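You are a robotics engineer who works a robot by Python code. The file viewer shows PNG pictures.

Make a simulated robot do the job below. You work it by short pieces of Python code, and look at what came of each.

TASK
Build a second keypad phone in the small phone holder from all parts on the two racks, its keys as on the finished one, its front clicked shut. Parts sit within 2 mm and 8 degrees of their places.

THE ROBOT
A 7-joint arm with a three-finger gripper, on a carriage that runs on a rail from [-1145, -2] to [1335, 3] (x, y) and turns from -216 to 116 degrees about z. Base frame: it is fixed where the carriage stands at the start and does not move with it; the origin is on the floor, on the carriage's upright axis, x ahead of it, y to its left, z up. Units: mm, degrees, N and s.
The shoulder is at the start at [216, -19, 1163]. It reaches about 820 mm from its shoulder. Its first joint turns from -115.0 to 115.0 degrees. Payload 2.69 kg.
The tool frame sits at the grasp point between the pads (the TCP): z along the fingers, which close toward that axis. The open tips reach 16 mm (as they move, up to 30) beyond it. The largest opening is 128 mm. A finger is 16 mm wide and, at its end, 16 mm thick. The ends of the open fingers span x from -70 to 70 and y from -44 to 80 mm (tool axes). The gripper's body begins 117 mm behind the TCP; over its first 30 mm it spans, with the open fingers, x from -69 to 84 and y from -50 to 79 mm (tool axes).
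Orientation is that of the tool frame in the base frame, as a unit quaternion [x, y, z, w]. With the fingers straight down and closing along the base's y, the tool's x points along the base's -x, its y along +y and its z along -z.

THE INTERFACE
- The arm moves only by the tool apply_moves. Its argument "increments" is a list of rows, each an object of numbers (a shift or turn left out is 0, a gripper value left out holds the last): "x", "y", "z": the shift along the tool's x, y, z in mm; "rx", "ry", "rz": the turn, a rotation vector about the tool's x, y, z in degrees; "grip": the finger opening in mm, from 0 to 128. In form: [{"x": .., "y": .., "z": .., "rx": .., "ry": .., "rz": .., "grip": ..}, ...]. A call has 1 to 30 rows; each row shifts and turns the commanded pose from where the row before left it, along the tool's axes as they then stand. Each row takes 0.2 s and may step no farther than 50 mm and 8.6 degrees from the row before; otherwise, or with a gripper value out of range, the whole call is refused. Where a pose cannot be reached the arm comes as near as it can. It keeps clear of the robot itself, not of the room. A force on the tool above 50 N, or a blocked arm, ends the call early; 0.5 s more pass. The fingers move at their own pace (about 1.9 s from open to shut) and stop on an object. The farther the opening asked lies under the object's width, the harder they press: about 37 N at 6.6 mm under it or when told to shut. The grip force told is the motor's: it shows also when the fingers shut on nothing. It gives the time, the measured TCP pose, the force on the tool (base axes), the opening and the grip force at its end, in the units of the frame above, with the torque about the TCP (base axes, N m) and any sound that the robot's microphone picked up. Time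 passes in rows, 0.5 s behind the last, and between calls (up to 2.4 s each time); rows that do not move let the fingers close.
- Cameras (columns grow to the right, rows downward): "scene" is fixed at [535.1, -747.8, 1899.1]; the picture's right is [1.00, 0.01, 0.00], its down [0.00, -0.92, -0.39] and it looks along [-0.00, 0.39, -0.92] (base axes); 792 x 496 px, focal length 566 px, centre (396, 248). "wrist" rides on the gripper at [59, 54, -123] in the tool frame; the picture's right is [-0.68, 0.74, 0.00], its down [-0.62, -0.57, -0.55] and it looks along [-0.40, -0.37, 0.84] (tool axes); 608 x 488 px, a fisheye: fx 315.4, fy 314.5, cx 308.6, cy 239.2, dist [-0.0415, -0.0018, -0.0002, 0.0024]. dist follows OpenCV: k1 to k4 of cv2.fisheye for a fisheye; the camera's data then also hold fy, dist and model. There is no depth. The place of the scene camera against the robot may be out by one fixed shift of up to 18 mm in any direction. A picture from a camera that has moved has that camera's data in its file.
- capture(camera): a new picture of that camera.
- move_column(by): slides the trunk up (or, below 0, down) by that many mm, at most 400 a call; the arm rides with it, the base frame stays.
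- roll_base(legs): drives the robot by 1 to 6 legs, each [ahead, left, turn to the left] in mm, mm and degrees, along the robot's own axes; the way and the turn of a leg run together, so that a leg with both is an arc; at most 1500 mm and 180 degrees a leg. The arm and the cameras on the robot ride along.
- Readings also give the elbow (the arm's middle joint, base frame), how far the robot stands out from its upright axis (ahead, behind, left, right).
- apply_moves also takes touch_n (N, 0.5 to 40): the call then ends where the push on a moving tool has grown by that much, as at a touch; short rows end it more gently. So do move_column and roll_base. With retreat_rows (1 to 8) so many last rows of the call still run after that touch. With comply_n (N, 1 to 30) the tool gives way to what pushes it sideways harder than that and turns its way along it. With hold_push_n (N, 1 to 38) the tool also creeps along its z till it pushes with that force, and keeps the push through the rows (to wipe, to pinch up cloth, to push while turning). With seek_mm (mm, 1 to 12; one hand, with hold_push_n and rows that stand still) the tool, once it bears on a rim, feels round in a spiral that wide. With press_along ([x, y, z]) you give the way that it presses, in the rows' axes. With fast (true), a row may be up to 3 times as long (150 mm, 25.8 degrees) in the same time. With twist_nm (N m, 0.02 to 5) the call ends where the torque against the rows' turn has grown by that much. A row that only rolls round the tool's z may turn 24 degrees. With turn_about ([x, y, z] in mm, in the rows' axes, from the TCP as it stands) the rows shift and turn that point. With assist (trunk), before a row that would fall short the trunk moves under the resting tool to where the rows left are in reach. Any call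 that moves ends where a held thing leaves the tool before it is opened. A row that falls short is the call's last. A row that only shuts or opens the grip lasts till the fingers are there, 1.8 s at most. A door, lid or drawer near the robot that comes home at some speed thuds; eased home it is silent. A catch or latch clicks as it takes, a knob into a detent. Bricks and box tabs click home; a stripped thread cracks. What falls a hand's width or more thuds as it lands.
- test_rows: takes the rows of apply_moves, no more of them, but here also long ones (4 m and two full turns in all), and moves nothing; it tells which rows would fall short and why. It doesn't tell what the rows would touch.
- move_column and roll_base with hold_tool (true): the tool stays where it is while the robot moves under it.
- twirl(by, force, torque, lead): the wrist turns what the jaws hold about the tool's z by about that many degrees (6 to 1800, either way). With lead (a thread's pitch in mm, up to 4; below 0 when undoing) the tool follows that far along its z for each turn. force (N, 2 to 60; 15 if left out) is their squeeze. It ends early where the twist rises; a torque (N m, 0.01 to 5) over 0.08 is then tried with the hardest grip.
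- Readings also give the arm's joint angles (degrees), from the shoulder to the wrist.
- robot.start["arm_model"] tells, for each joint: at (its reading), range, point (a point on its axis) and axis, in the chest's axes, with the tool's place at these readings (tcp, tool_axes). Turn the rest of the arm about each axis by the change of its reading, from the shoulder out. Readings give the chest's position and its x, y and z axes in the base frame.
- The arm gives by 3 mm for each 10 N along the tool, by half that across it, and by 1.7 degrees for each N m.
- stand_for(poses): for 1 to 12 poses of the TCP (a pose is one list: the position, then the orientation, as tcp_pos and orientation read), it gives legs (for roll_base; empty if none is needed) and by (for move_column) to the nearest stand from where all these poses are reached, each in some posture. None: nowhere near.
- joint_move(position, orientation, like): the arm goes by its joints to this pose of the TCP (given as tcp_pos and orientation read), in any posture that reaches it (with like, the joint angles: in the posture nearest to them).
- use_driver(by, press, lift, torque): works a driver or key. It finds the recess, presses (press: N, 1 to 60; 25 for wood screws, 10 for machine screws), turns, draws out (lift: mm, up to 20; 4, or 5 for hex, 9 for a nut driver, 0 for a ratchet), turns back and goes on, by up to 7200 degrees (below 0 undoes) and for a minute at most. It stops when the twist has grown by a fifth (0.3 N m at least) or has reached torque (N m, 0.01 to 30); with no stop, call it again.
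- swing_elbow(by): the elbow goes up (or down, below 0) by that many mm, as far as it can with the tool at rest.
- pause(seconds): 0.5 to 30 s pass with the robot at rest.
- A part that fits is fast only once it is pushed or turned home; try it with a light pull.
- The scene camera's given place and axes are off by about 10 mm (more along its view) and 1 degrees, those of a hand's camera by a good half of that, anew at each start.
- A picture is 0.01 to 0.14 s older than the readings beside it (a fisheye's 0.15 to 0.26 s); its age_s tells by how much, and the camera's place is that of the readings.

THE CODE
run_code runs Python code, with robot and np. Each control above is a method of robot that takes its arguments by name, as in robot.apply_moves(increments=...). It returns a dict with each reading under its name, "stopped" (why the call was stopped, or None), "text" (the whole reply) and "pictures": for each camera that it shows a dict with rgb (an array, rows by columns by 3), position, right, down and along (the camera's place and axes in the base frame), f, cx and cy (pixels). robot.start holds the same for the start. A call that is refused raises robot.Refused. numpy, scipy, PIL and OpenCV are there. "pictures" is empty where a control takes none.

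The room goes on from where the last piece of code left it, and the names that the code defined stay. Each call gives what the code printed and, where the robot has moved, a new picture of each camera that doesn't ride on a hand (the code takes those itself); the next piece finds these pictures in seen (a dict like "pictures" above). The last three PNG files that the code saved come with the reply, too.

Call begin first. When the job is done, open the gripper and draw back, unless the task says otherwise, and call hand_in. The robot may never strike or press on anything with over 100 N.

Request:
begin()

```text
The code runs in /workdir/runs/start0.
time: 0.0
tcp_pos: [590.4, -40.6, 1140.2]
orientation: [0.0, 1.0, 0.0, -0.001]
contact_force: [0.2, 0.3, 0.3]
ft_torque: [0.02, -0.01, 0.0]
width: 128.0
finger_force: 0.1
joint angles: [7.1, -3.8, 22.0, 80.6, -27.6, 92.5, -30.9]
elbow: [355.3, -27.6, 1437.0]
trunk travel left (down, up): [-800.0, 190.0]
robot x, y, heading: [0.9, -2.0, -0.2]
stands out: [1545.0, 1355.0, 239.0, 218.0]
chest position: [0.9, -1.1, 1182.8]
chest axes: [[1.0, 0.0, 0.0], [0.0, 1.0, 0.0], [0.0, 0.0, 1.0]]
at 0 s; pictures: scene
```

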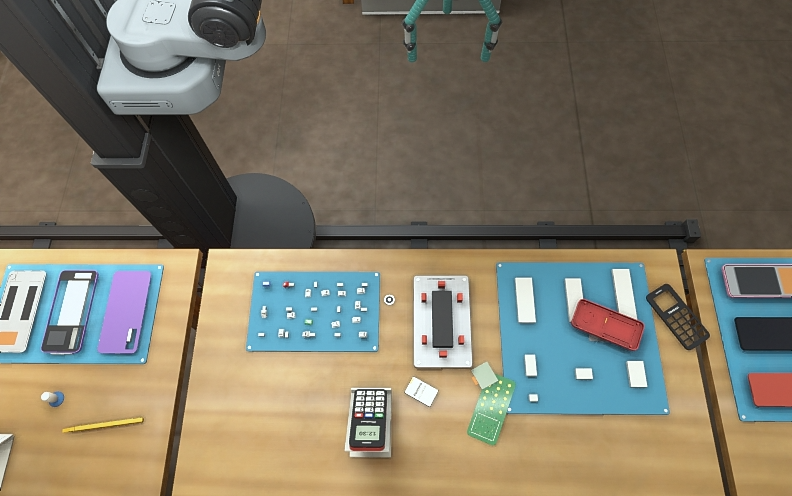

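```python
import json
from PIL import Image
s=robot.start
for k,v in s.items():
    if k!='pictures': print(k, v)
for k,p in s['pictures'].items():
    print(k,{a:b for a,b in p.items() if a!='rgb'})
im=Image.fromarray(s['pictures']['scene']['rgb'])
im.crop((230,240,730,480)).resize((1500,720),Image.LANCZOS).save('a.png')
w=robot.capture(camera='wrist')
print(w['text'])
p=w['pictures']['wrist']
print({a:b for a,b in p.items() if a!='rgb'})
Image.fromarray(p['rgb']).save('b.png')
```

```text
stopped None
text time: 0.0
tcp_pos: [590.4, -40.6, 1140.2]
orientation: [0.0, 1.0, 0.0, -0.001]
contact_force: [0.2, 0.3, 0.3]
ft_torque: [0.02, -0.01, 0.0]
width: 128.0
finger_force: 0.1
joint angles: [7.1, -3.8, 22.0, 80.6, -27.6, 92.5, -30.9]
elbow: [355.3, -27.6, 1437.0]
trunk travel left (down, up): [-800.0, 190.0]
robot x, y, heading: [0.9, -2.0, -0.2]
stands out: [1545.0, 1355.0, 239.0, 218.0]
chest position: [0.9, -1.1, 1182.8]
chest axes: [[1.0, 0.0, 0.0], [0.0, 1.0, 0.0], [0.0, 0.0, 1.0]]
time 0.0
tcp_pos [590.4, -40.6, 1140.2]
orientation [0.0, 1.0, 0.0, -0.001]
contact_force [0.2, 0.3, 0.3]
ft_torque [0.02, -0.01, 0.0]
width 128.0
finger_force 0.1
joint angles [7.1, -3.8, 22.0, 80.6, -27.6, 92.5, -30.9]
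elbow [355.3, -27.6, 1437.0]
trunk travel left (down, up) [-800.0, 190.0]
robot x, y, heading [0.9, -2.0, -0.2]
stands out [1545.0, 1355.0, 239.0, 218.0]
chest position [0.9, -1.1, 1182.8]
chest axes [[1.0, 0.0, 0.0], [0.0, 1.0, 0.0], [0.0, 0.0, 1.0]]
arm_model {'at': [7.1, -3.77, 21.99, 80.6, -27.57, 92.47, -30.9], 'range': [[-112.0, 112.0], [-135.0, 135.0], [-18.0, 155.0], [2.0, 147.0], [-164.0, 164.0], [-164.0, 164.0], [-172.0, 172.0]], 'point': [[60.0, 0.0, -100.0], [215.8, -19.4, -20.0], [215.8, -19.4, 0.0], [355.7, -27.5, 253.2], [436.0, -32.2, 271.2], [590.4, -41.2, 236.6], [590.4, -41.2, 166.6]], 'axis': [[0.0, 0.0, -1.0], [0.0, 0.0, -1.0], [0.0581, 0.9983, 0.0], [0.0581, 0.9983, 0.0], [0.9743, -0.0567, -0.2179], [0.4447, 0.743, -0.5001], [0.0, 0.0001, -1.0]], 'slides': [False, False, False, False, False, False, False], 'tcp': [590.4, -41.2, -43.4], 'tool_axes': [[-1.0, 0.0001, 0.0], [0.0001, 1.0, 0.0001], [0.0, 0.0001, -1.0]]}
scene {'position': array([ 535.1, -747.8, 1899.1]), 'right': array([1.   , 0.005, 0.   ]), 'down': array([ 0.0046, -0.9191, -0.394 ]), 'along': array([-0.002 ,  0.394 , -0.9191]), 'f': 566.1, 'cx': 396.0, 'cy': 248.0, 'age_s': 0.064}
wrist {'position': array([ 531.4,   14.3, 1264.4]), 'right': array([0.6777, 0.7353, 0.0009]), 'down': array([ 0.6149, -0.5674,  0.5476]), 'along': array([ 0.4032, -0.3706, -0.8367]), 'f': 315.4, 'cx': 308.6, 'cy': 239.2, 'fy': 314.5, 'dist': array([-0.0415, -0.0018, -0.0002,  0.0024]), 'model': 'fisheye', 'age_s': 0.211}
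taken
{'position': array([ 531.4,   14.3, 1264.4]), 'right': array([0.6777, 0.7353, 0.0009]), 'down': array([ 0.6149, -0.5674,  0.5476]), 'along': array([ 0.4032, -0.3706, -0.8367]), 'f': 315.4, 'cx': 308.6, 'cy': 239.2, 'fy': 314.5, 'dist': array([-0.0415, -0.0018, -0.0002,  0.0024]), 'model': 'fisheye', 'age_s': 0.211}
at 0 s; pictures: a.png, b.png
```

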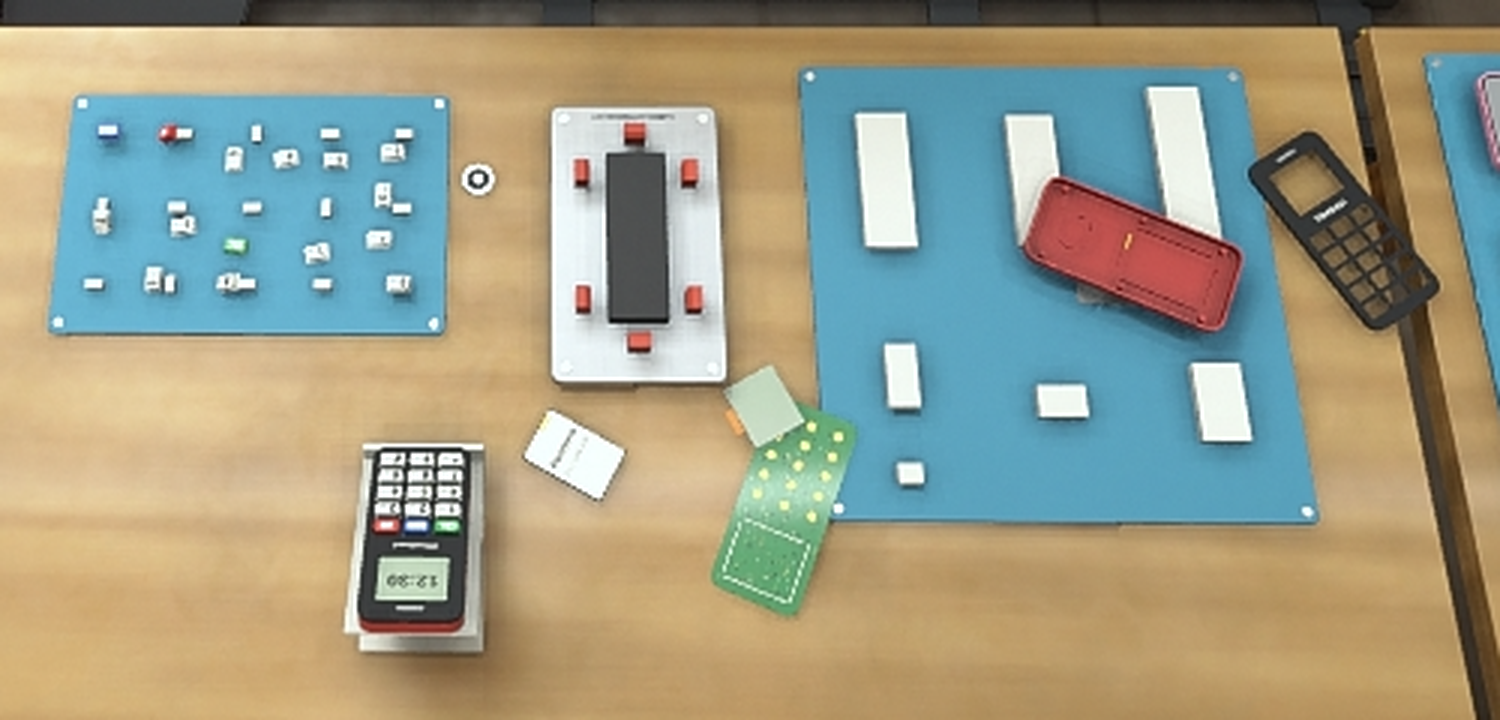

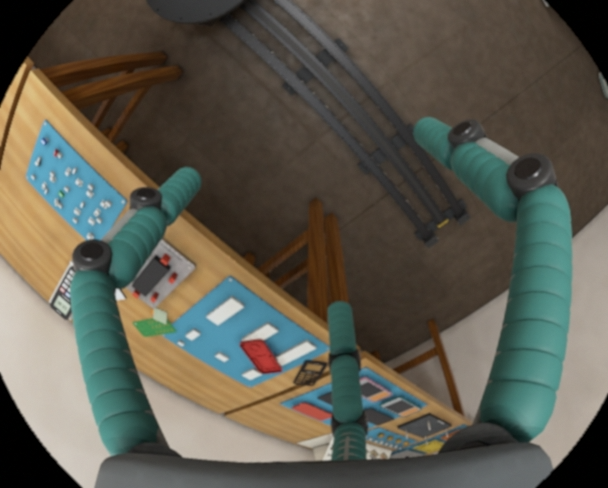

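```python
import cv2
from scipy.spatial.transform import Rotation as Rot
from PIL import ImageDraw
np.set_printoptions(precision=2,suppress=True,linewidth=160)
def ray(p,uv):
    uv=np.atleast_2d(np.array(uv,float))
    if p.get('model')=='fisheye':
        K=np.array([[p['f'],0,p['cx']],[0,p['fy'],p['cy']],[0,0,1]])
        n=cv2.fisheye.undistortPoints(uv[:,None,:],K,np.array(p['dist'],float))[:,0]
    else:
        n=(uv-[p['cx'],p['cy']])/p['f']
    d=n[:,:1]*p['right']+n[:,1:]*p['down']+p['along']
    return d/np.linalg.norm(d,axis=1,keepdims=True)
def onz(p,uv,z):
    d=ray(p,uv); t=(z-p['position'][2])/d[:,2]
    return p['position']+d*t[:,None]
def proj(p,X):
    X=np.atleast_2d(np.array(X,float))-p['position']
    c=np.stack([X@p['right'],X@p['down'],X@p['along']],1)
    if p.get('model')=='fisheye':
        r=np.hypot(c[:,0],c[:,1])+1e-12; th=np.arctan2(r,c[:,2]); k=p['dist']
        td=th*(1+k[0]*th**2+k[1]*th**4+k[2]*th**6+k[3]*th**8)
        return np.stack([p['f']*td*c[:,0]/r+p['cx'],p['fy']*td*c[:,1]/r+p['cy']],1)
    return c[:,:2]/c[:,2:]*p['f']+[p['cx'],p['cy']]
def tri(obs):
    A=np.zeros((3,3));b=np.zeros(3)
    for p,uv in obs:
        d=ray(p,uv)[0];M=np.eye(3)-np.outer(d,d);A+=M;b+=M@p['position']
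    X=np.linalg.solve(A,b)
    return X,[ (proj(p,X)[0]-uv).round(1) for p,uv in obs]
S0=s['pictures']['scene'];W0=p
print(tri([(S0,(499.5,265.5)),(W0,(230,280))]))
print(tri([(S0,(257.5,274.5)),(W0,(46,124))]))
print(tri([(S0,(607,324)),(W0,(261,357))]))
Image.fromarray(S0['rgb']).crop((240,260,400,360)).resize((1440,900),Image.BICUBIC).save('a.png')
Image.fromarray(S0['rgb']).crop((540,260,730,400)).resize((1330,980),Image.BICUBIC).save('b.png')
```

```text
(array([ 722.22, -336.98,  843.07]), [array([-8.9,  2.2]), array([7.7, 6.2])])
(array([ 248.06, -349.46,  842.62]), [array([-4.5, -2. ]), array([3. , 3.3])])
(array([ 913.49, -463.35,  854.97]), [array([-10.2,   4.2]), array([7. , 5.2])])
at 0 s; pictures: a.png, b.png
```

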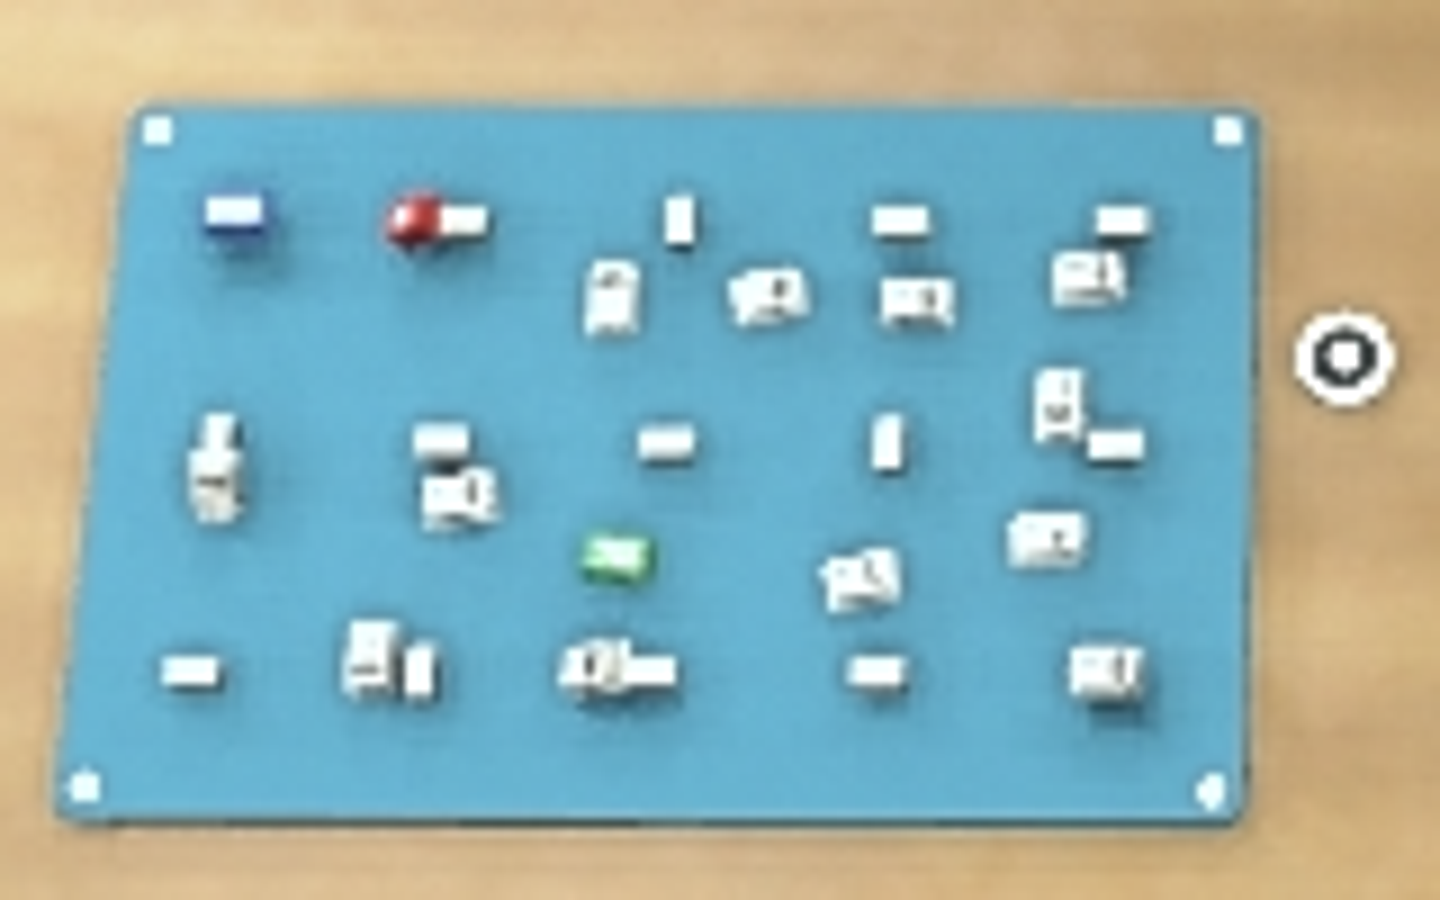

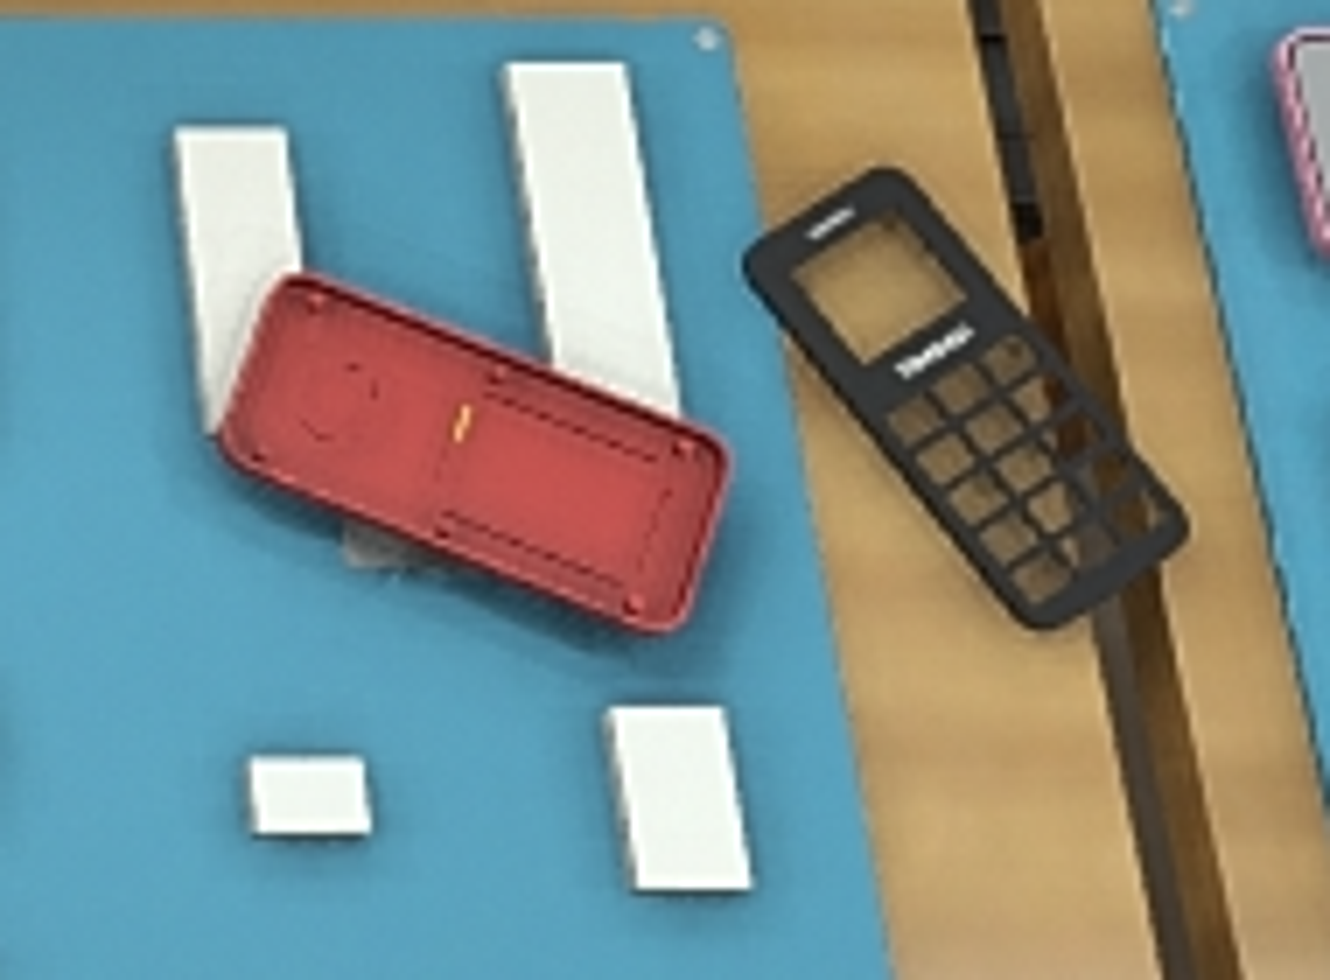

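```python
r=robot.roll_base(legs=[[0,0,-90]])
print(r['text'])
r=robot.roll_base(legs=[[0,630,0]])
print(r['text'])
w=robot.capture(camera='wrist');p=w['pictures']['wrist']
Image.fromarray(p['rgb']).resize((1216,976),Image.BICUBIC).save('b.png')
```

```text
time: 4.3
tcp_pos: [-45.3, -589.9, 1138.2]
orientation: [0.709, 0.705, 0.0, 0.0]
contact_force: [-0.1, -1.1, 0.5]
ft_torque: [0.0, -0.02, -0.04]
width: 128.0
finger_force: 0.0
joint angles: [7.1, -3.8, 22.0, 80.6, -27.5, 92.5, -30.9]
elbow: [-27.9, -353.2, 1435.8]
trunk travel left (down, up): [-800.0, 190.0]
robot x, y, heading: [0.1, -1.7, -90.2]
stands out: [671.0, 219.0, 1546.0, 1356.0]
chest position: [1.1, -1.1, 1182.8]
chest axes: [[-0.0063, -1.0, 0.0], [1.0, -0.0063, -0.0001], [0.0001, 0.0, 1.0]]
time: 8.0
tcp_pos: [586.1, -588.7, 1139.0]
orientation: [0.709, 0.705, 0.0, 0.0]
contact_force: [-0.7, 0.2, 0.6]
ft_torque: [0.0, -0.05, 0.02]
width: 128.0
finger_force: 0.1
joint angles: [7.1, -3.8, 22.0, 80.6, -27.6, 92.5, -30.9]
elbow: [603.2, -354.5, 1433.4]
trunk travel left (down, up): [-800.0, 190.0]
robot x, y, heading: [626.7, -0.0, -90.4]
stands out: [671.0, 219.0, 914.0, 1988.0]
chest position: [630.4, 2.0, 1184.0]
chest axes: [[-0.0062, -1.0, 0.0], [1.0, -0.0062, 0.0009], [-0.0009, 0.0, 1.0]]
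at 8 s; pictures: scene, b.png
```

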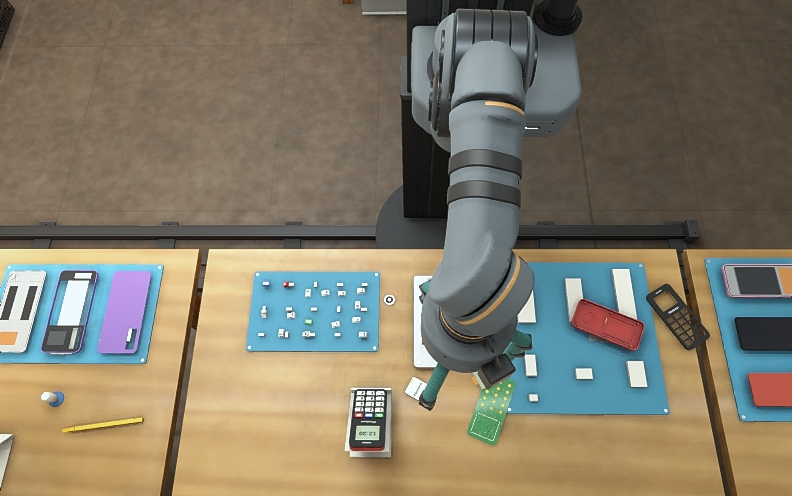

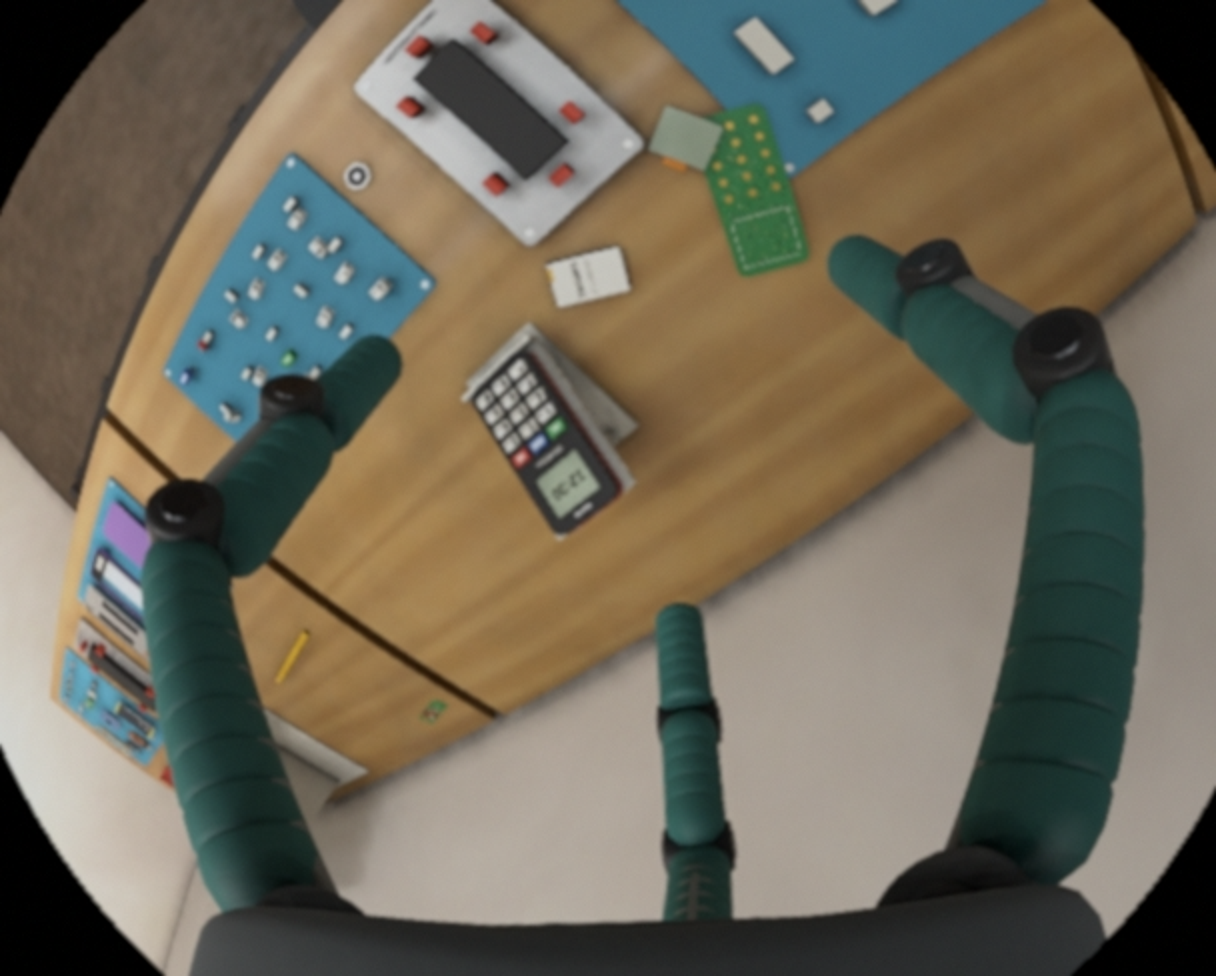

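```python
import pickle,os,time
D0=np.diag([-1.,1,-1])
def Ryaw(a): return Rot.from_euler('z',a,degrees=True).as_matrix()@D0
class St: pass
st=St()
def upd(r):
    st.r=r; st.p=np.array(r['tcp_pos'],float); st.R=Rot.from_quat(r['orientation']).as_matrix(); st.w=r['width']
    st.f=np.array(r['contact_force']); st.q=np.array(r['joint angles'])
    return r
def yaw_of(R):
    M=R@D0; return np.degrees(np.arctan2(M[1,0]-M[0,1],M[0,0]+M[1,1]))
def show(r=None):
    r=r or st.r
    print('t',r['time'],'p',st.p,'yaw %.1f'%yaw_of(st.R),'z',st.R[:,2].round(3).tolist(),'w',r['width'],'ff',r['finger_force'],'F',r['contact_force'],'q',r['joint angles'],'stop',r['stopped'])
    for l in r['text'].split('\n'):
        if l.split(':')[0] not in ('time','tcp_pos','orientation','contact_force','ft_torque','width','finger_force','joint angles','elbow','trunk travel left (down, up)','robot x, y, heading','stands out','chest position','chest axes'): print('   >',l)
def mkrows(p0,R0,p1,R1,step=30,astep=7,grip=None,nmin=1):
    rv=Rot.from_matrix(R0.T@R1).as_rotvec(degrees=True)
    d=np.array(p1,float)-p0
    n=int(max(nmin,np.ceil(np.linalg.norm(d)/step),np.ceil(np.linalg.norm(rv)/astep)))
    rows=[];R=R0.copy();dR=Rot.from_rotvec(rv/n,degrees=True).as_matrix()
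    for i in range(n):
        t=R.T@d/n
        row=dict(x=t[0],y=t[1],z=t[2],rx=rv[0]/n,ry=rv[1]/n,rz=rv[2]/n)
        row={k:float(v) for k,v in row.items()}
        if grip is not None: row['grip']=float(grip)
        rows.append(row);R=R@dR
    return rows
def move(p=None,R=None,grip=None,step=30,astep=7,v=False,hold=0,**kw):
    p=st.p if p is None else np.array(p,float)
    if R is None: R=st.R
    elif np.isscalar(R): R=Ryaw(R)
    rows=mkrows(st.p,st.R,p,R,step,astep,grip)+[{}]*hold
    for i in range(0,len(rows),30):
        r=upd(robot.apply_moves(increments=rows[i:i+30],**kw))
        if r['stopped']: show();break
    if v: show()
    return r
def test(p,R):
    if np.isscalar(R): R=Ryaw(R)
    rows=mkrows(st.p,st.R,p,R,60,15)
    return robot.test_rows(increments=rows)['text']
SH=[]
def shot(name=None,scale=2):
    w=robot.capture(camera='wrist');p=dict(w['pictures']['wrist'])
    p['tp']=st.p.copy();p['tR']=st.R.copy();p['w']=st.w;p['q']=st.q.copy();p['id']=len(SH)
    SH.append(p)
    if name: Image.fromarray(p['rgb']).resize((608*scale,488*scale),Image.BICUBIC).save(name)
    return p
upd(r);shot()
print({k:v for k,v in w.items() if k!='pictures'})
print(test([470,-600,1030],-90))
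move([470,-600,1030],-90,v=True,hold=2)
shot('b.png')
```

```text
{'stopped': None, 'text': 'taken', 'taken': ''}
every row is in reach
t 9.9 p [ 470.1 -599.2 1029.4] yaw -90.3 z [0.0, 0.0, -1.0] w 128.0 ff 0.1 F [0.1, -0.6, 0.4] q [15.8, 0.7, 34.0, 87.5, -18.8, 68.7, -35.4] stop None
   > mean force: [-0.16, -0.17, 0.01]
   > joints allow a turn about the tool's z of: [220.0, -140.0]
at 10 s; pictures: scene, b.png
```

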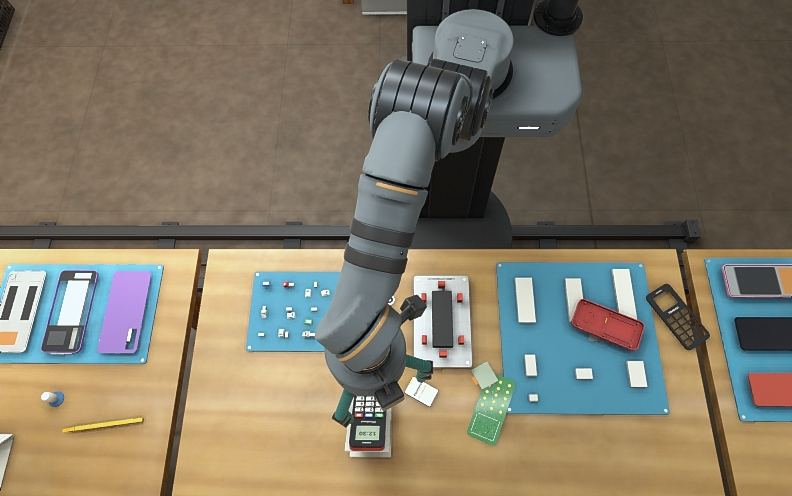

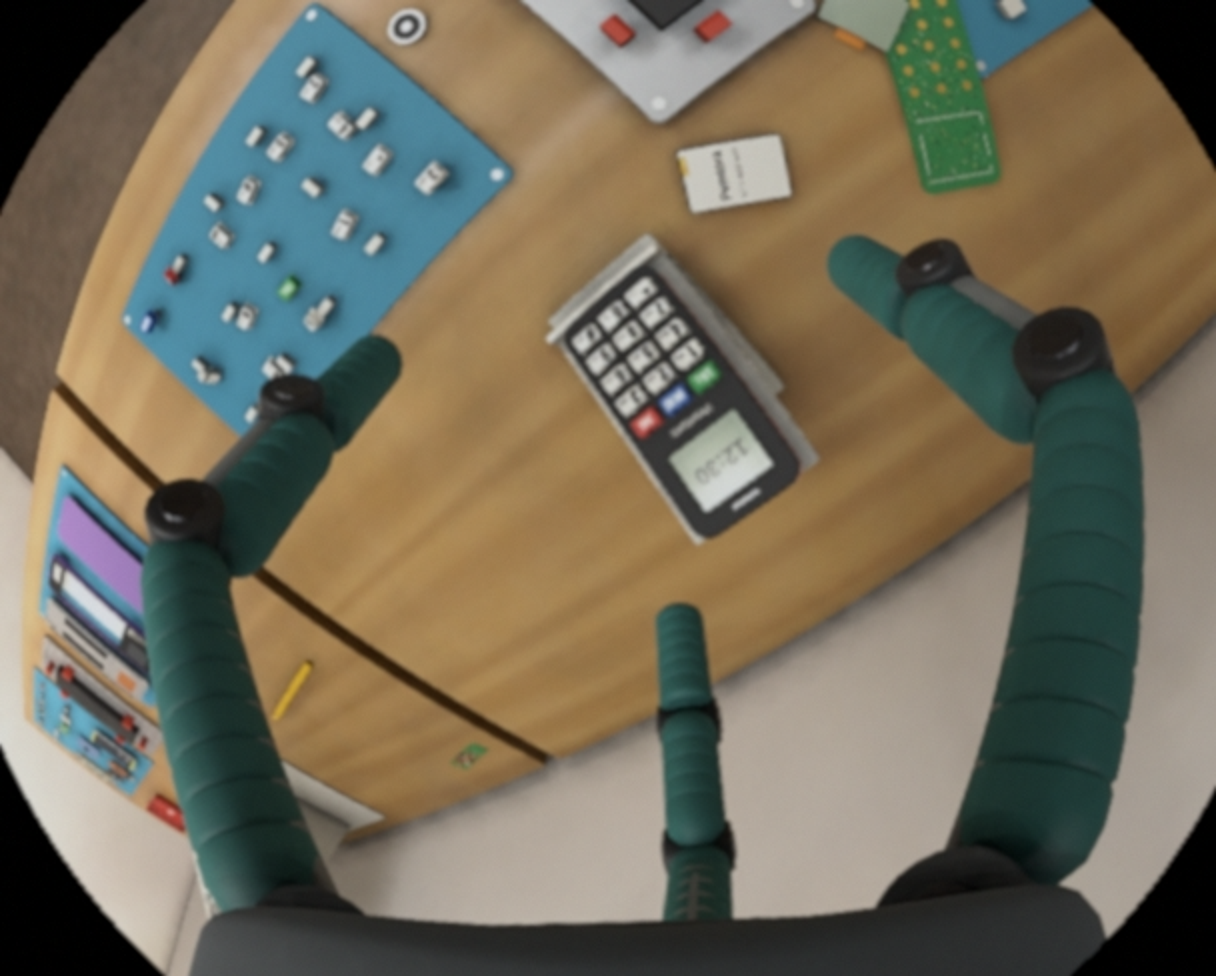

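```python
def ortho(p,x0,x1,y0,y1,z,res=0.25,interp=cv2.INTER_CUBIC):
    xs=np.arange(x0,x1,res)+res/2;ys=np.arange(y1,y0,-res)-res/2
    X,Y=np.meshgrid(xs,ys);P=np.stack([X.ravel(),Y.ravel(),np.full(X.size,z)],1)
    uv=proj(p,P).astype(np.float32).reshape(X.shape+(2,))
    return cv2.remap(p['rgb'],uv[...,0],uv[...,1],interp)
print(tri([(SH[0],(357/2-.25,176/2-.25)),(SH[1],(406/2-.25,26/2-.25))]))
print(tri([(SH[0],(425/2-.25,285/2-.25)),(SH[1],(497/2-.25,175/2-.25))]))
print(tri([(SH[0],(530/2-.25,233/2-.25)),(SH[1],(659/2-.25,103/2-.25))]))
print(tri([(SH[0],(583/2-.25,511/2-.25)),(SH[1],(746/2-.25,499/2-.25))]))
cal=[]
for pos,yaw in [((520,-450,1010),-90),((520,-450,960),-135),((520,-450,1000),-180),((530,-430,960),-225),((520,-450,1000),-270),((520,-450,960),-160),((520,-450,950),-45),((520,-450,1000),0),((520,-430,950),25)]:
    # turn in parts
    cur=yaw_of(st.R)
    if not hasattr(st,'cy'): st.cy=cur
    while abs(yaw-st.cy)>100:
        st.cy+=np.sign(yaw-st.cy)*90; move(None,st.cy)
    move(pos,yaw,hold=2,v=True);st.cy=yaw
    cal.append(shot()['id'])
ims=[SH[i]['rgb'] for i in cal]
Image.fromarray(np.vstack([np.hstack(ims[i:i+3]) for i in (0,3,6)])).save('a.png')
```

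```text
(array([ 489.31, -424.72,  837.43]), [array([0.2, 0.1]), array([-0.2, -0. ])])
(array([ 462.99, -518.81,  839.41]), [array([0.3, 0.2]), array([-0.5, -0.3])])
(array([ 544.62, -546.53,  847.93]), [array([0.1, 0.1]), array([-0.2, -0.2])])
(array([ 461.57, -687.81,  938.18]), [array([-0. ,  0.1]), array([ 0. , -0.1])])
t 11.8 p [ 521.8 -450.3 1011.5] yaw -89.8 z [0.0, 0.0, -1.0] w 128.0 ff 0.1 F [0.1, 0.4, -0.6] q [13.7, 2.8, 10.3, 133.9, -10.7, 41.6, -27.8] stop None
   > mean force: [0.11, 0.41, -0.3]
   > joints allow a turn about the tool's z of: [220.0, -160.0]
t 13.6 p [ 519.5 -451.8  960.8] yaw -135.0 z [0.003, -0.001, -1.0] w 128.0 ff 0.1 F [0.6, 0.0, -0.2] q [6.3, 15.5, 19.9, 137.0, -6.5, 26.8, 15.8] stop None
   > mean force: [-0.27, -0.1, -0.37]
   > joints allow a turn about the tool's z of: [170.0, -210.0]
t 15.6 p [ 519.  -449.5  998.1] yaw 180.0 z [-0.002, 0.004, -1.0] w 128.0 ff 0.0 F [0.2, 0.4, -0.4] q [-0.2, 25.5, 13.7, 132.9, -10.4, 38.9, 54.7] stop None
   > mean force: [-0.25, 0.19, -0.04]
   > joints allow a turn about the tool's z of: [130.0, -250.0]
t 17.5 p [ 528.6 -429.5  960.4] yaw 135.0 z [-0.002, -0.004, -1.0] w 128.0 ff 0.0 F [-0.7, -0.1, 0.1] q [-9.0, 39.1, 19.1, 138.7, -6.2, 25.4, 97.9] stop None
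   > mean force: [-0.18, -0.12, -0.25]
   > joints allow a turn about the tool's z of: [80.0, -300.0]
t 19.4 p [ 521.9 -448.9 1001. ] yaw 90.0 z [0.0, -0.0, -1.0] w 128.0 ff 0.1 F [-0.1, -0.3, 0.1] q [-13.6, 44.8, 16.2, 127.8, -10.8, 41.8, 137.6] stop None
   > mean force: [-0.01, 0.07, 0.61]
   > joints allow a turn about the tool's z of: [40.0, -340.0]
t 23.4 p [ 519.1 -449.6  962.1] yaw -160.2 z [0.005, -0.003, -1.0] w 128.0 ff 0.1 F [0.7, -0.2, -0.4] q [1.0, 23.6, 20.3, 136.3, -6.3, 27.0, 37.9] stop None
   > mean force: [0.37, -0.35, -0.31]
   > joints allow a turn about the tool's z of: [150.0, -230.0]
t 27.8 p [ 521.  -450.3  948.6] yaw -45.0 z [-0.001, -0.002, -1.0] w 128.0 ff 0.1 F [-0.7, 0.4, 1.2] q [18.7, -5.0, 21.7, 138.9, -5.5, 22.2, -64.5] stop None
   > mean force: [-0.16, 0.24, -0.52]
   > joints allow a turn about the tool's z of: [260.0, -120.0]
t 29.8 p [ 519.6 -448.4 1000.8] yaw 0.0 z [-0.002, -0.002, -1.0] w 128.0 ff 0.1 F [0.1, -1.0, -0.3] q [26.0, -16.9, 12.2, 134.7, -10.1, 38.2, -109.0] stop None
   > mean force: [0.16, 0.09, -0.03]
   > joints allow a turn about the tool's z of: [310.0, -70.0]
t 31.1 p [ 521.9 -429.4  948.4] yaw 25.0 z [0.004, 0.001, -1.0] w 128.0 ff 0.0 F [0.2, -1.1, 0.0] q [30.3, -23.1, 20.5, 141.6, -4.7, 20.8, -128.2] stop None
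   > mean force: [-0.39, 0.34, -0.57]
   > joints allow a turn about the tool's z of: [330.0, -50.0]
at 31 s; pictures: scene, a.png
```

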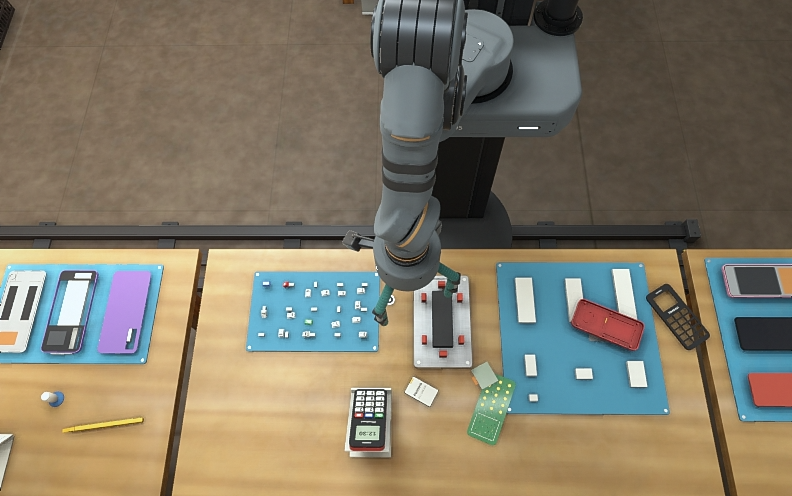

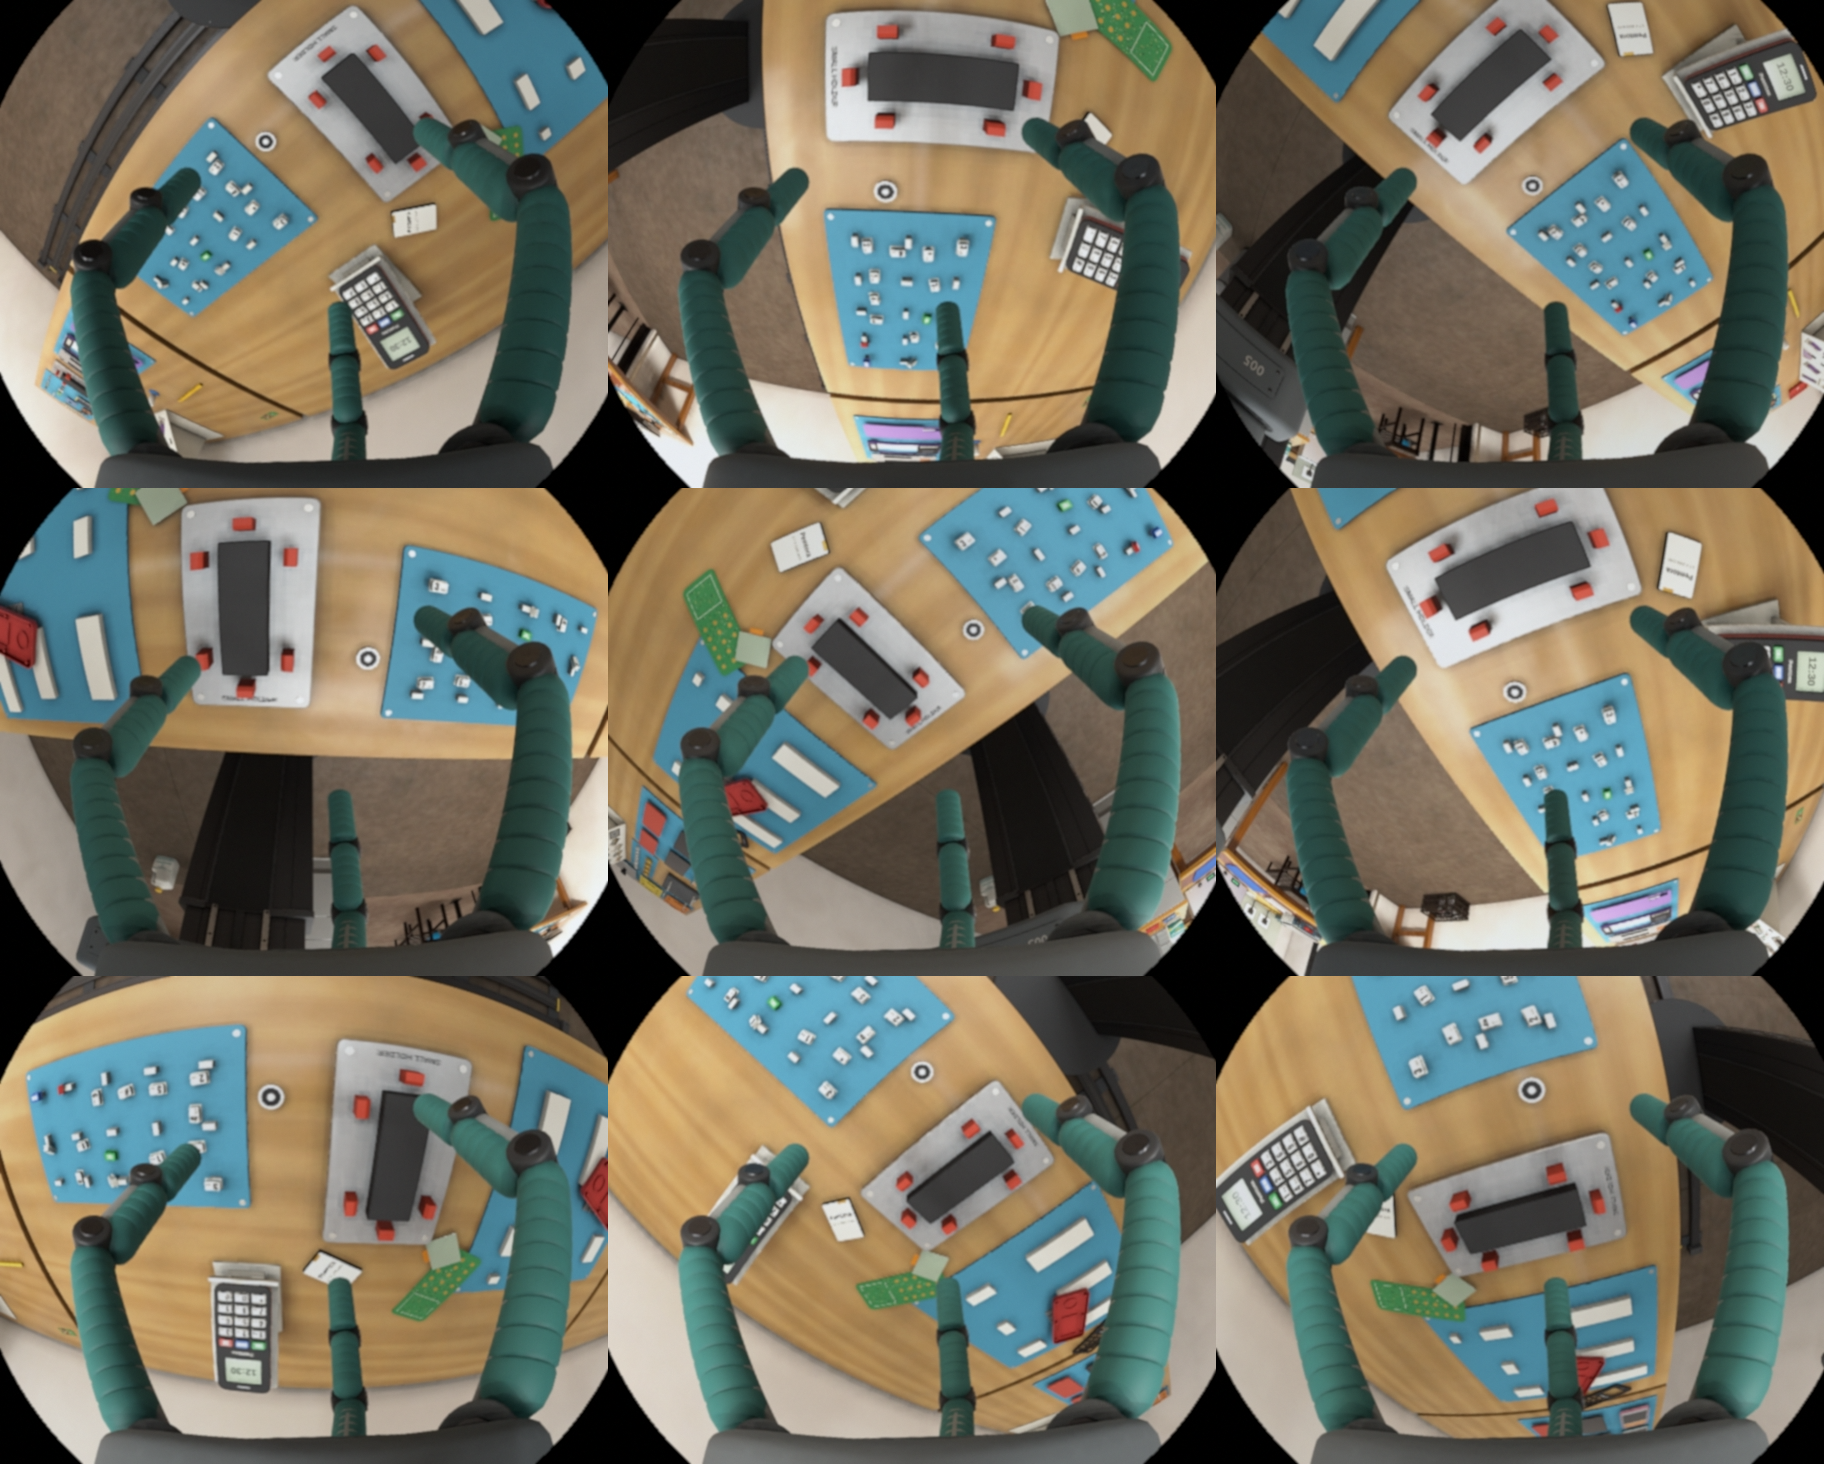

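```python
o=ortho(SH[2],200,760,-720,-340,840,res=0.5)
Image.fromarray(o).save('a.png')
for p in SH:
    Rc=np.stack([p['right'],p['down'],p['along']],1)
    print(p['id'],p['tR'].T@(p['position']-p['tp']), Rot.from_matrix(p['tR'].T@Rc).as_rotvec(degrees=True))
```

```text
0 [  60.     53.36 -123.5 ] [-16.8  -38.31 128.1 ]
1 [  59.41   53.86 -124.2 ] [-16.82 -38.1  128.07]
2 [  60.05   53.67 -123.4 ] [-16.84 -38.33 128.05]
3 [  60.14   52.32 -123.2 ] [-16.73 -38.22 128.05]
4 [  58.55   53.1  -124.23] [-16.75 -38.4  128.13]
5 [  59.47   53.46 -123.21] [-16.71 -38.24 127.93]
6 [  58.    54.8 -123.8] [-16.81 -38.33 128.  ]
7 [  60.03   54.25 -121.46] [-16.97 -38.31 128.11]
8 [  59.9    55.04 -123.55] [-16.78 -38.39 128.13]
9 [  58.75   53.95 -123.19] [-16.62 -38.32 127.84]
10 [  59.22   54.81 -124.38] [-16.64 -38.24 128.08]
at 31 s; pictures: a.png
```

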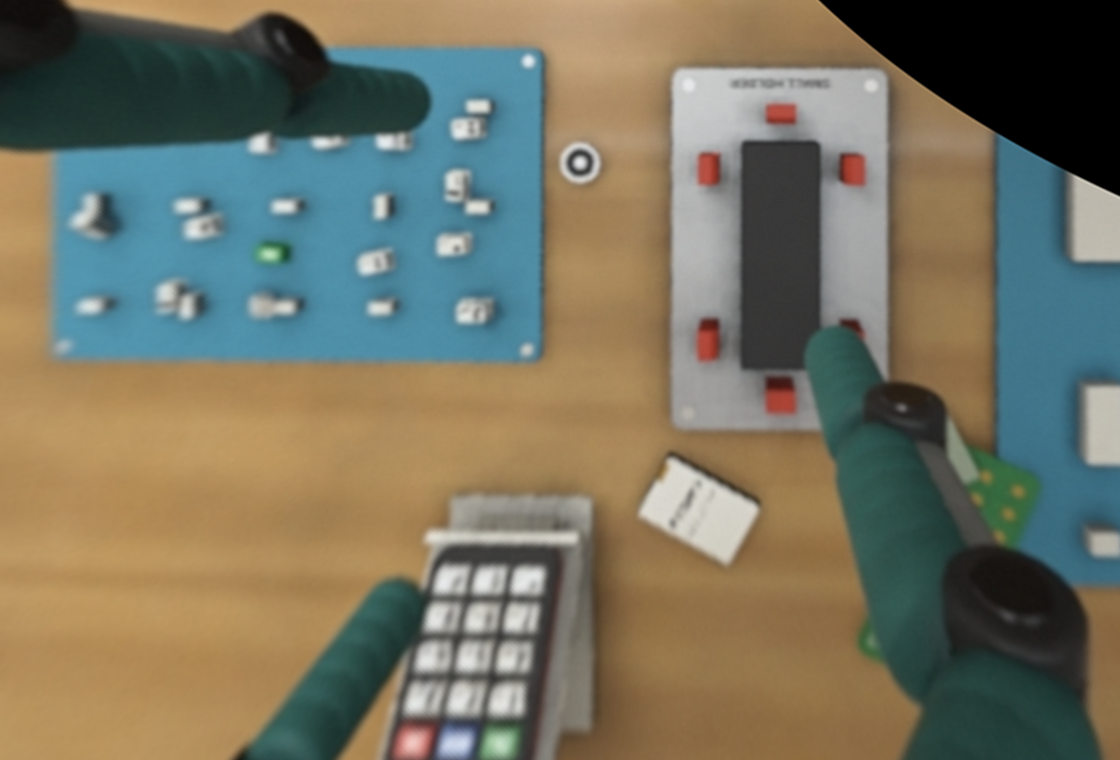

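```python
from scipy.optimize import least_squares
from scipy import ndimage as ndi
LM={'ring':[490,-422,838.],'k1':[464,-371,840.],'k2':[463,-516,840.],'k3':[231,-514,840.],'k4':[231,-370,840.],
    'h1':[545,-384,848.],'h2':[635,-384,848.],'h3':[544,-545,848.],'h4':[635,-545,848.]}
LM={k:np.array(v) for k,v in LM.items()}
def patch(p,X,half=12,res=0.25):
    return ortho(p,X[0]-half,X[0]+half,X[1]-half,X[1]+half,X[2],res)
def detect(p,name,X,search=7):
    uv0=proj(p,X)[0]
    if not(8<uv0[0]<600 and 8<uv0[1]<450): return None
    d=X-p['position']; 
    if -d[2]/np.linalg.norm(d)<0.55: return None
    half=search+12;res=0.25
    o=patch(p,X,half,res).astype(float)
    g=o[...,0] if name[0] in 'kb' else o.mean(2)
    n=int(11/res) if name=='ring' else int(5/res)
    yy,xx=np.mgrid[-n:n+1,-n:n+1]*res;rr=np.hypot(xx,yy)
    if name=='ring':
        T=np.where(rr<3.3,1.,np.where(rr<7,0.,np.where(rr<10,1.,0.6)))
    else: T=(rr<3.)*1.
    T=ndi.gaussian_filter(T,1.0/res)
    mask=(rr<=n*res).astype(np.float32)
    m=cv2.matchTemplate(g.astype(np.float32),T.astype(np.float32),cv2.TM_CCOEFF_NORMED,mask=mask)
    c=(m.shape[0]-1)/2;k=int(search/res)
    yy,xx=np.mgrid[:m.shape[0],:m.shape[1]];m2=np.where(np.hypot(xx-c,yy-c)<k,np.nan_to_num(m),-1)
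    i,j=np.unravel_index(m2.argmax(),m.shape)
    if m2[i,j]<0.8 or np.hypot(j-c,i-c)>k-2: return None
    dx=0.5*(m[i,j-1]-m[i,j+1])/(m[i,j-1]-2*m[i,j]+m[i,j+1]);dy=0.5*(m[i-1,j]-m[i+1,j])/(m[i-1,j]-2*m[i,j]+m[i+1,j])
    Xn=X+[(j+dx-c)*res,-(i+dy-c)*res,0]
    return proj(p,Xn)[0],m2[i,j],Xn
obs=[]
for p in SH:
    out=[]
    for k,X in LM.items():
        d=detect(p,k,X,9)
        if d is not None: obs.append((p['id'],k,d[0]));out.append('%s %.2f %s'%(k,d[1],(d[2]-X)[:2].round(1)))
    print(p['id'],out)
```

```text
0 ['ring 0.97 [-0.8 -2.1]', 'k1 0.98 [ 0.5 -3. ]', 'k2 0.99 [ 0.5 -1.6]', 'h1 0.90 [-0.5 -2. ]', 'h3 0.99 [ 0.5 -0.5]', 'h4 0.99 [-2.1 -0.9]']
1 ['ring 0.96 [-0.6 -3.1]', 'k2 0.99 [ 0.4 -2.9]', 'k4 0.85 [ 1.4 -5.3]', 'h3 0.98 [ 0.3 -1.4]']
2 ['ring 0.97 [-0.5  0.4]', 'k1 0.99 [0.3 0.4]', 'k2 0.98 [0.5 1. ]', 'h1 0.98 [0.1 1.3]', 'h2 0.99 [-1.1  0.8]', 'h3 0.99 [0.8 2.5]']
3 ['ring 0.97 [-3.7 -1.9]', 'k1 0.99 [-2.6 -2.4]', 'k2 0.99 [-2.7 -1.6]', 'h2 0.96 [-4.7 -2. ]', 'h4 0.98 [-4.8 -0.3]']
4 ['k1 0.97 [-7.9 -1.7]', 'k2 0.99 [-7.4 -1. ]', 'h3 0.98 [-7.1  0.4]']
5 []
6 []
7 ['ring 0.97 [-7.1 -2.7]', 'k1 0.98 [-6.  -3.6]', 'k2 0.99 [-5.9 -2.5]', 'h3 0.99 [-5.5 -0.9]']
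8 ['ring 0.97 [0.8 4. ]', 'k1 0.99 [1.3 4. ]', 'k2 0.98 [1.9 5.4]', 'k4 0.82 [3.5 3.7]', 'h1 0.92 [0.5 5.4]', 'h2 0.98 [-0.6  5. ]', 'h3 0.96 [0.9 7.4]', 'h4 0.91 [-1.6  7. ]']
9 ['ring 0.99 [-1.6  6.6]', 'k1 0.99 [-1.4  6.5]', 'k2 0.99 [-1.   7.6]', 'k3 0.89 [-0.3  6.8]', 'h1 0.98 [-2.2  7.4]', 'h2 0.99 [-3.1  7.1]']
10 []
at 31 s; pictures: none, as the robot has not moved
```

```python
HE=np.zeros(6)  # correction in camera frame: shift, rotvec(deg)
def camof(p,he=None,dp=None):
    he=HE if he is None else he
    Rc=np.stack([p['right'],p['down'],p['along']],1)
    U,_,Vt=np.linalg.svd(Rc);Rc=U@Vt
    pos=p['position']+Rc@he[:3];Rc=Rc@Rot.from_rotvec(he[3:6],degrees=True).as_matrix()
    if dp is not None:
        pos=pos+dp[:3];Rc=Rot.from_rotvec(dp[3:6],degrees=True).as_matrix()@Rc
    q=dict(p);q['position']=pos;q['right'],q['down'],q['along']=Rc.T
    return q
def bundle(obs,free=True,sp=0.6,sa=0.1,spx=0.15):
    names=sorted({o[1] for o in obs});ids=sorted({o[0] for o in obs})
    x0=np.concatenate([HE]+[LM[k] for k in names]+[np.zeros(6*len(ids))])
    def un(x): return x[:6],{k:x[6+3*i:9+3*i] for i,k in enumerate(names)},{j:x[6+3*len(names)+6*i:12+3*len(names)+6*i] for i,j in enumerate(ids)}
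    def f(x):
        he,L,dp=un(x);r=[]
        cams={j:camof(SH[j],he,dp[j]) for j in ids}
        for j,k,uv in obs: r+=list((proj(cams[j],L[k])[0]-uv)/spx)
        for j in ids: r+=list(dp[j][:3]/sp)+list(dp[j][3:]/sa)
        r+=list(he[:3]/6)+list(he[3:]/0.7)
        return np.array(r)
    s=least_squares(f,x0,loss='soft_l1',f_scale=2)
    cov=np.linalg.inv(s.jac.T@s.jac)
    he,L,dp=un(s.x)
    print('he',he,'+-',np.sqrt(np.diag(cov))[:6],'rms px',np.sqrt(np.mean(s.fun[:2*len(obs)]**2))*spx,len(obs))
    return he,L,dp
HE,L,dp=bundle(obs);LM.update(L)
for it in range(2):
    obs=[]
    for p in SH:
        for k,X in LM.items():
            d=detect(camof(p),k,X,4)
            if d is not None and d[1]>0.9: obs.append((p['id'],k,d[0]))
    HE,L,dp=bundle(obs);LM.update(L)
for k in LM: print(k,LM[k],sum(o[1]==k for o in obs))
for j in dp: print(j,dp[j])
```

```text
code8:26: RuntimeWarning: invalid value encountered in sqrt
  print('he',he,'+-',np.sqrt(np.diag(cov))[:6],'rms px',np.sqrt(np.mean(s.fun[:2*len(obs)]**2))*spx,len(obs))
he [-3.48  0.79  0.22  0.1  -0.39 -0.12] +- [0.7  3.32 5.02 0.1  0.18 0.21] rms px 0.07093337376507843 42
he [-3.32  0.25 -0.79 -0.05 -0.53  0.02] +- [0.45 3.3  5.01 0.06 0.15 0.22] rms px 0.0960506614781811 65
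he [-3.3   0.24 -0.81 -0.06 -0.54  0.02] +- [0.45 3.3  5.01 0.06 0.15 0.22] rms px 0.09673234428119315 65
ring [ 485.3  -418.6   838.66] 11
k1 [ 459.64 -367.34  839.16] 10
k2 [ 458.45 -512.52  839.09] 11
k3 [ 302.98 -473.57  933.94] 0
k4 [ 225.38 -366.83  839.41] 0
h1 [ 540.71 -379.66  845.9 ] 7
h2 [ 630.16 -380.51  845.83] 9
h3 [ 539.71 -540.92  845.58] 10
h4 [ 629.15 -541.68  845.53] 7
0 [ 0.73 -0.11  0.55  0.01 -0.07  0.04]
1 [-0.28  1.06 -0.05  0.16  0.04 -0.06]
2 [-0.13 -0.44 -0.61 -0.09 -0.02  0.1 ]
3 [-0.53 -0.26 -0.17 -0.03  0.02  0.06]
4 [-0.08 -0.04  0.01 -0.04  0.02 -0.04]
5 [-0.1   0.42  0.43  0.08 -0.04 -0.03]
6 [ 0.   -0.5  -0.54 -0.14  0.02  0.02]
7 [ 0.35  0.15  0.03  0.07  0.02 -0.08]
8 [-0.11 -0.26  0.02 -0.06 -0.01  0.04]
9 [0.59 0.88 0.26 0.03 0.01 0.08]
10 [-0.33 -0.57  0.03  0.06 -0.02 -0.14]
at 31 s; pictures: none, as the robot has not moved
```

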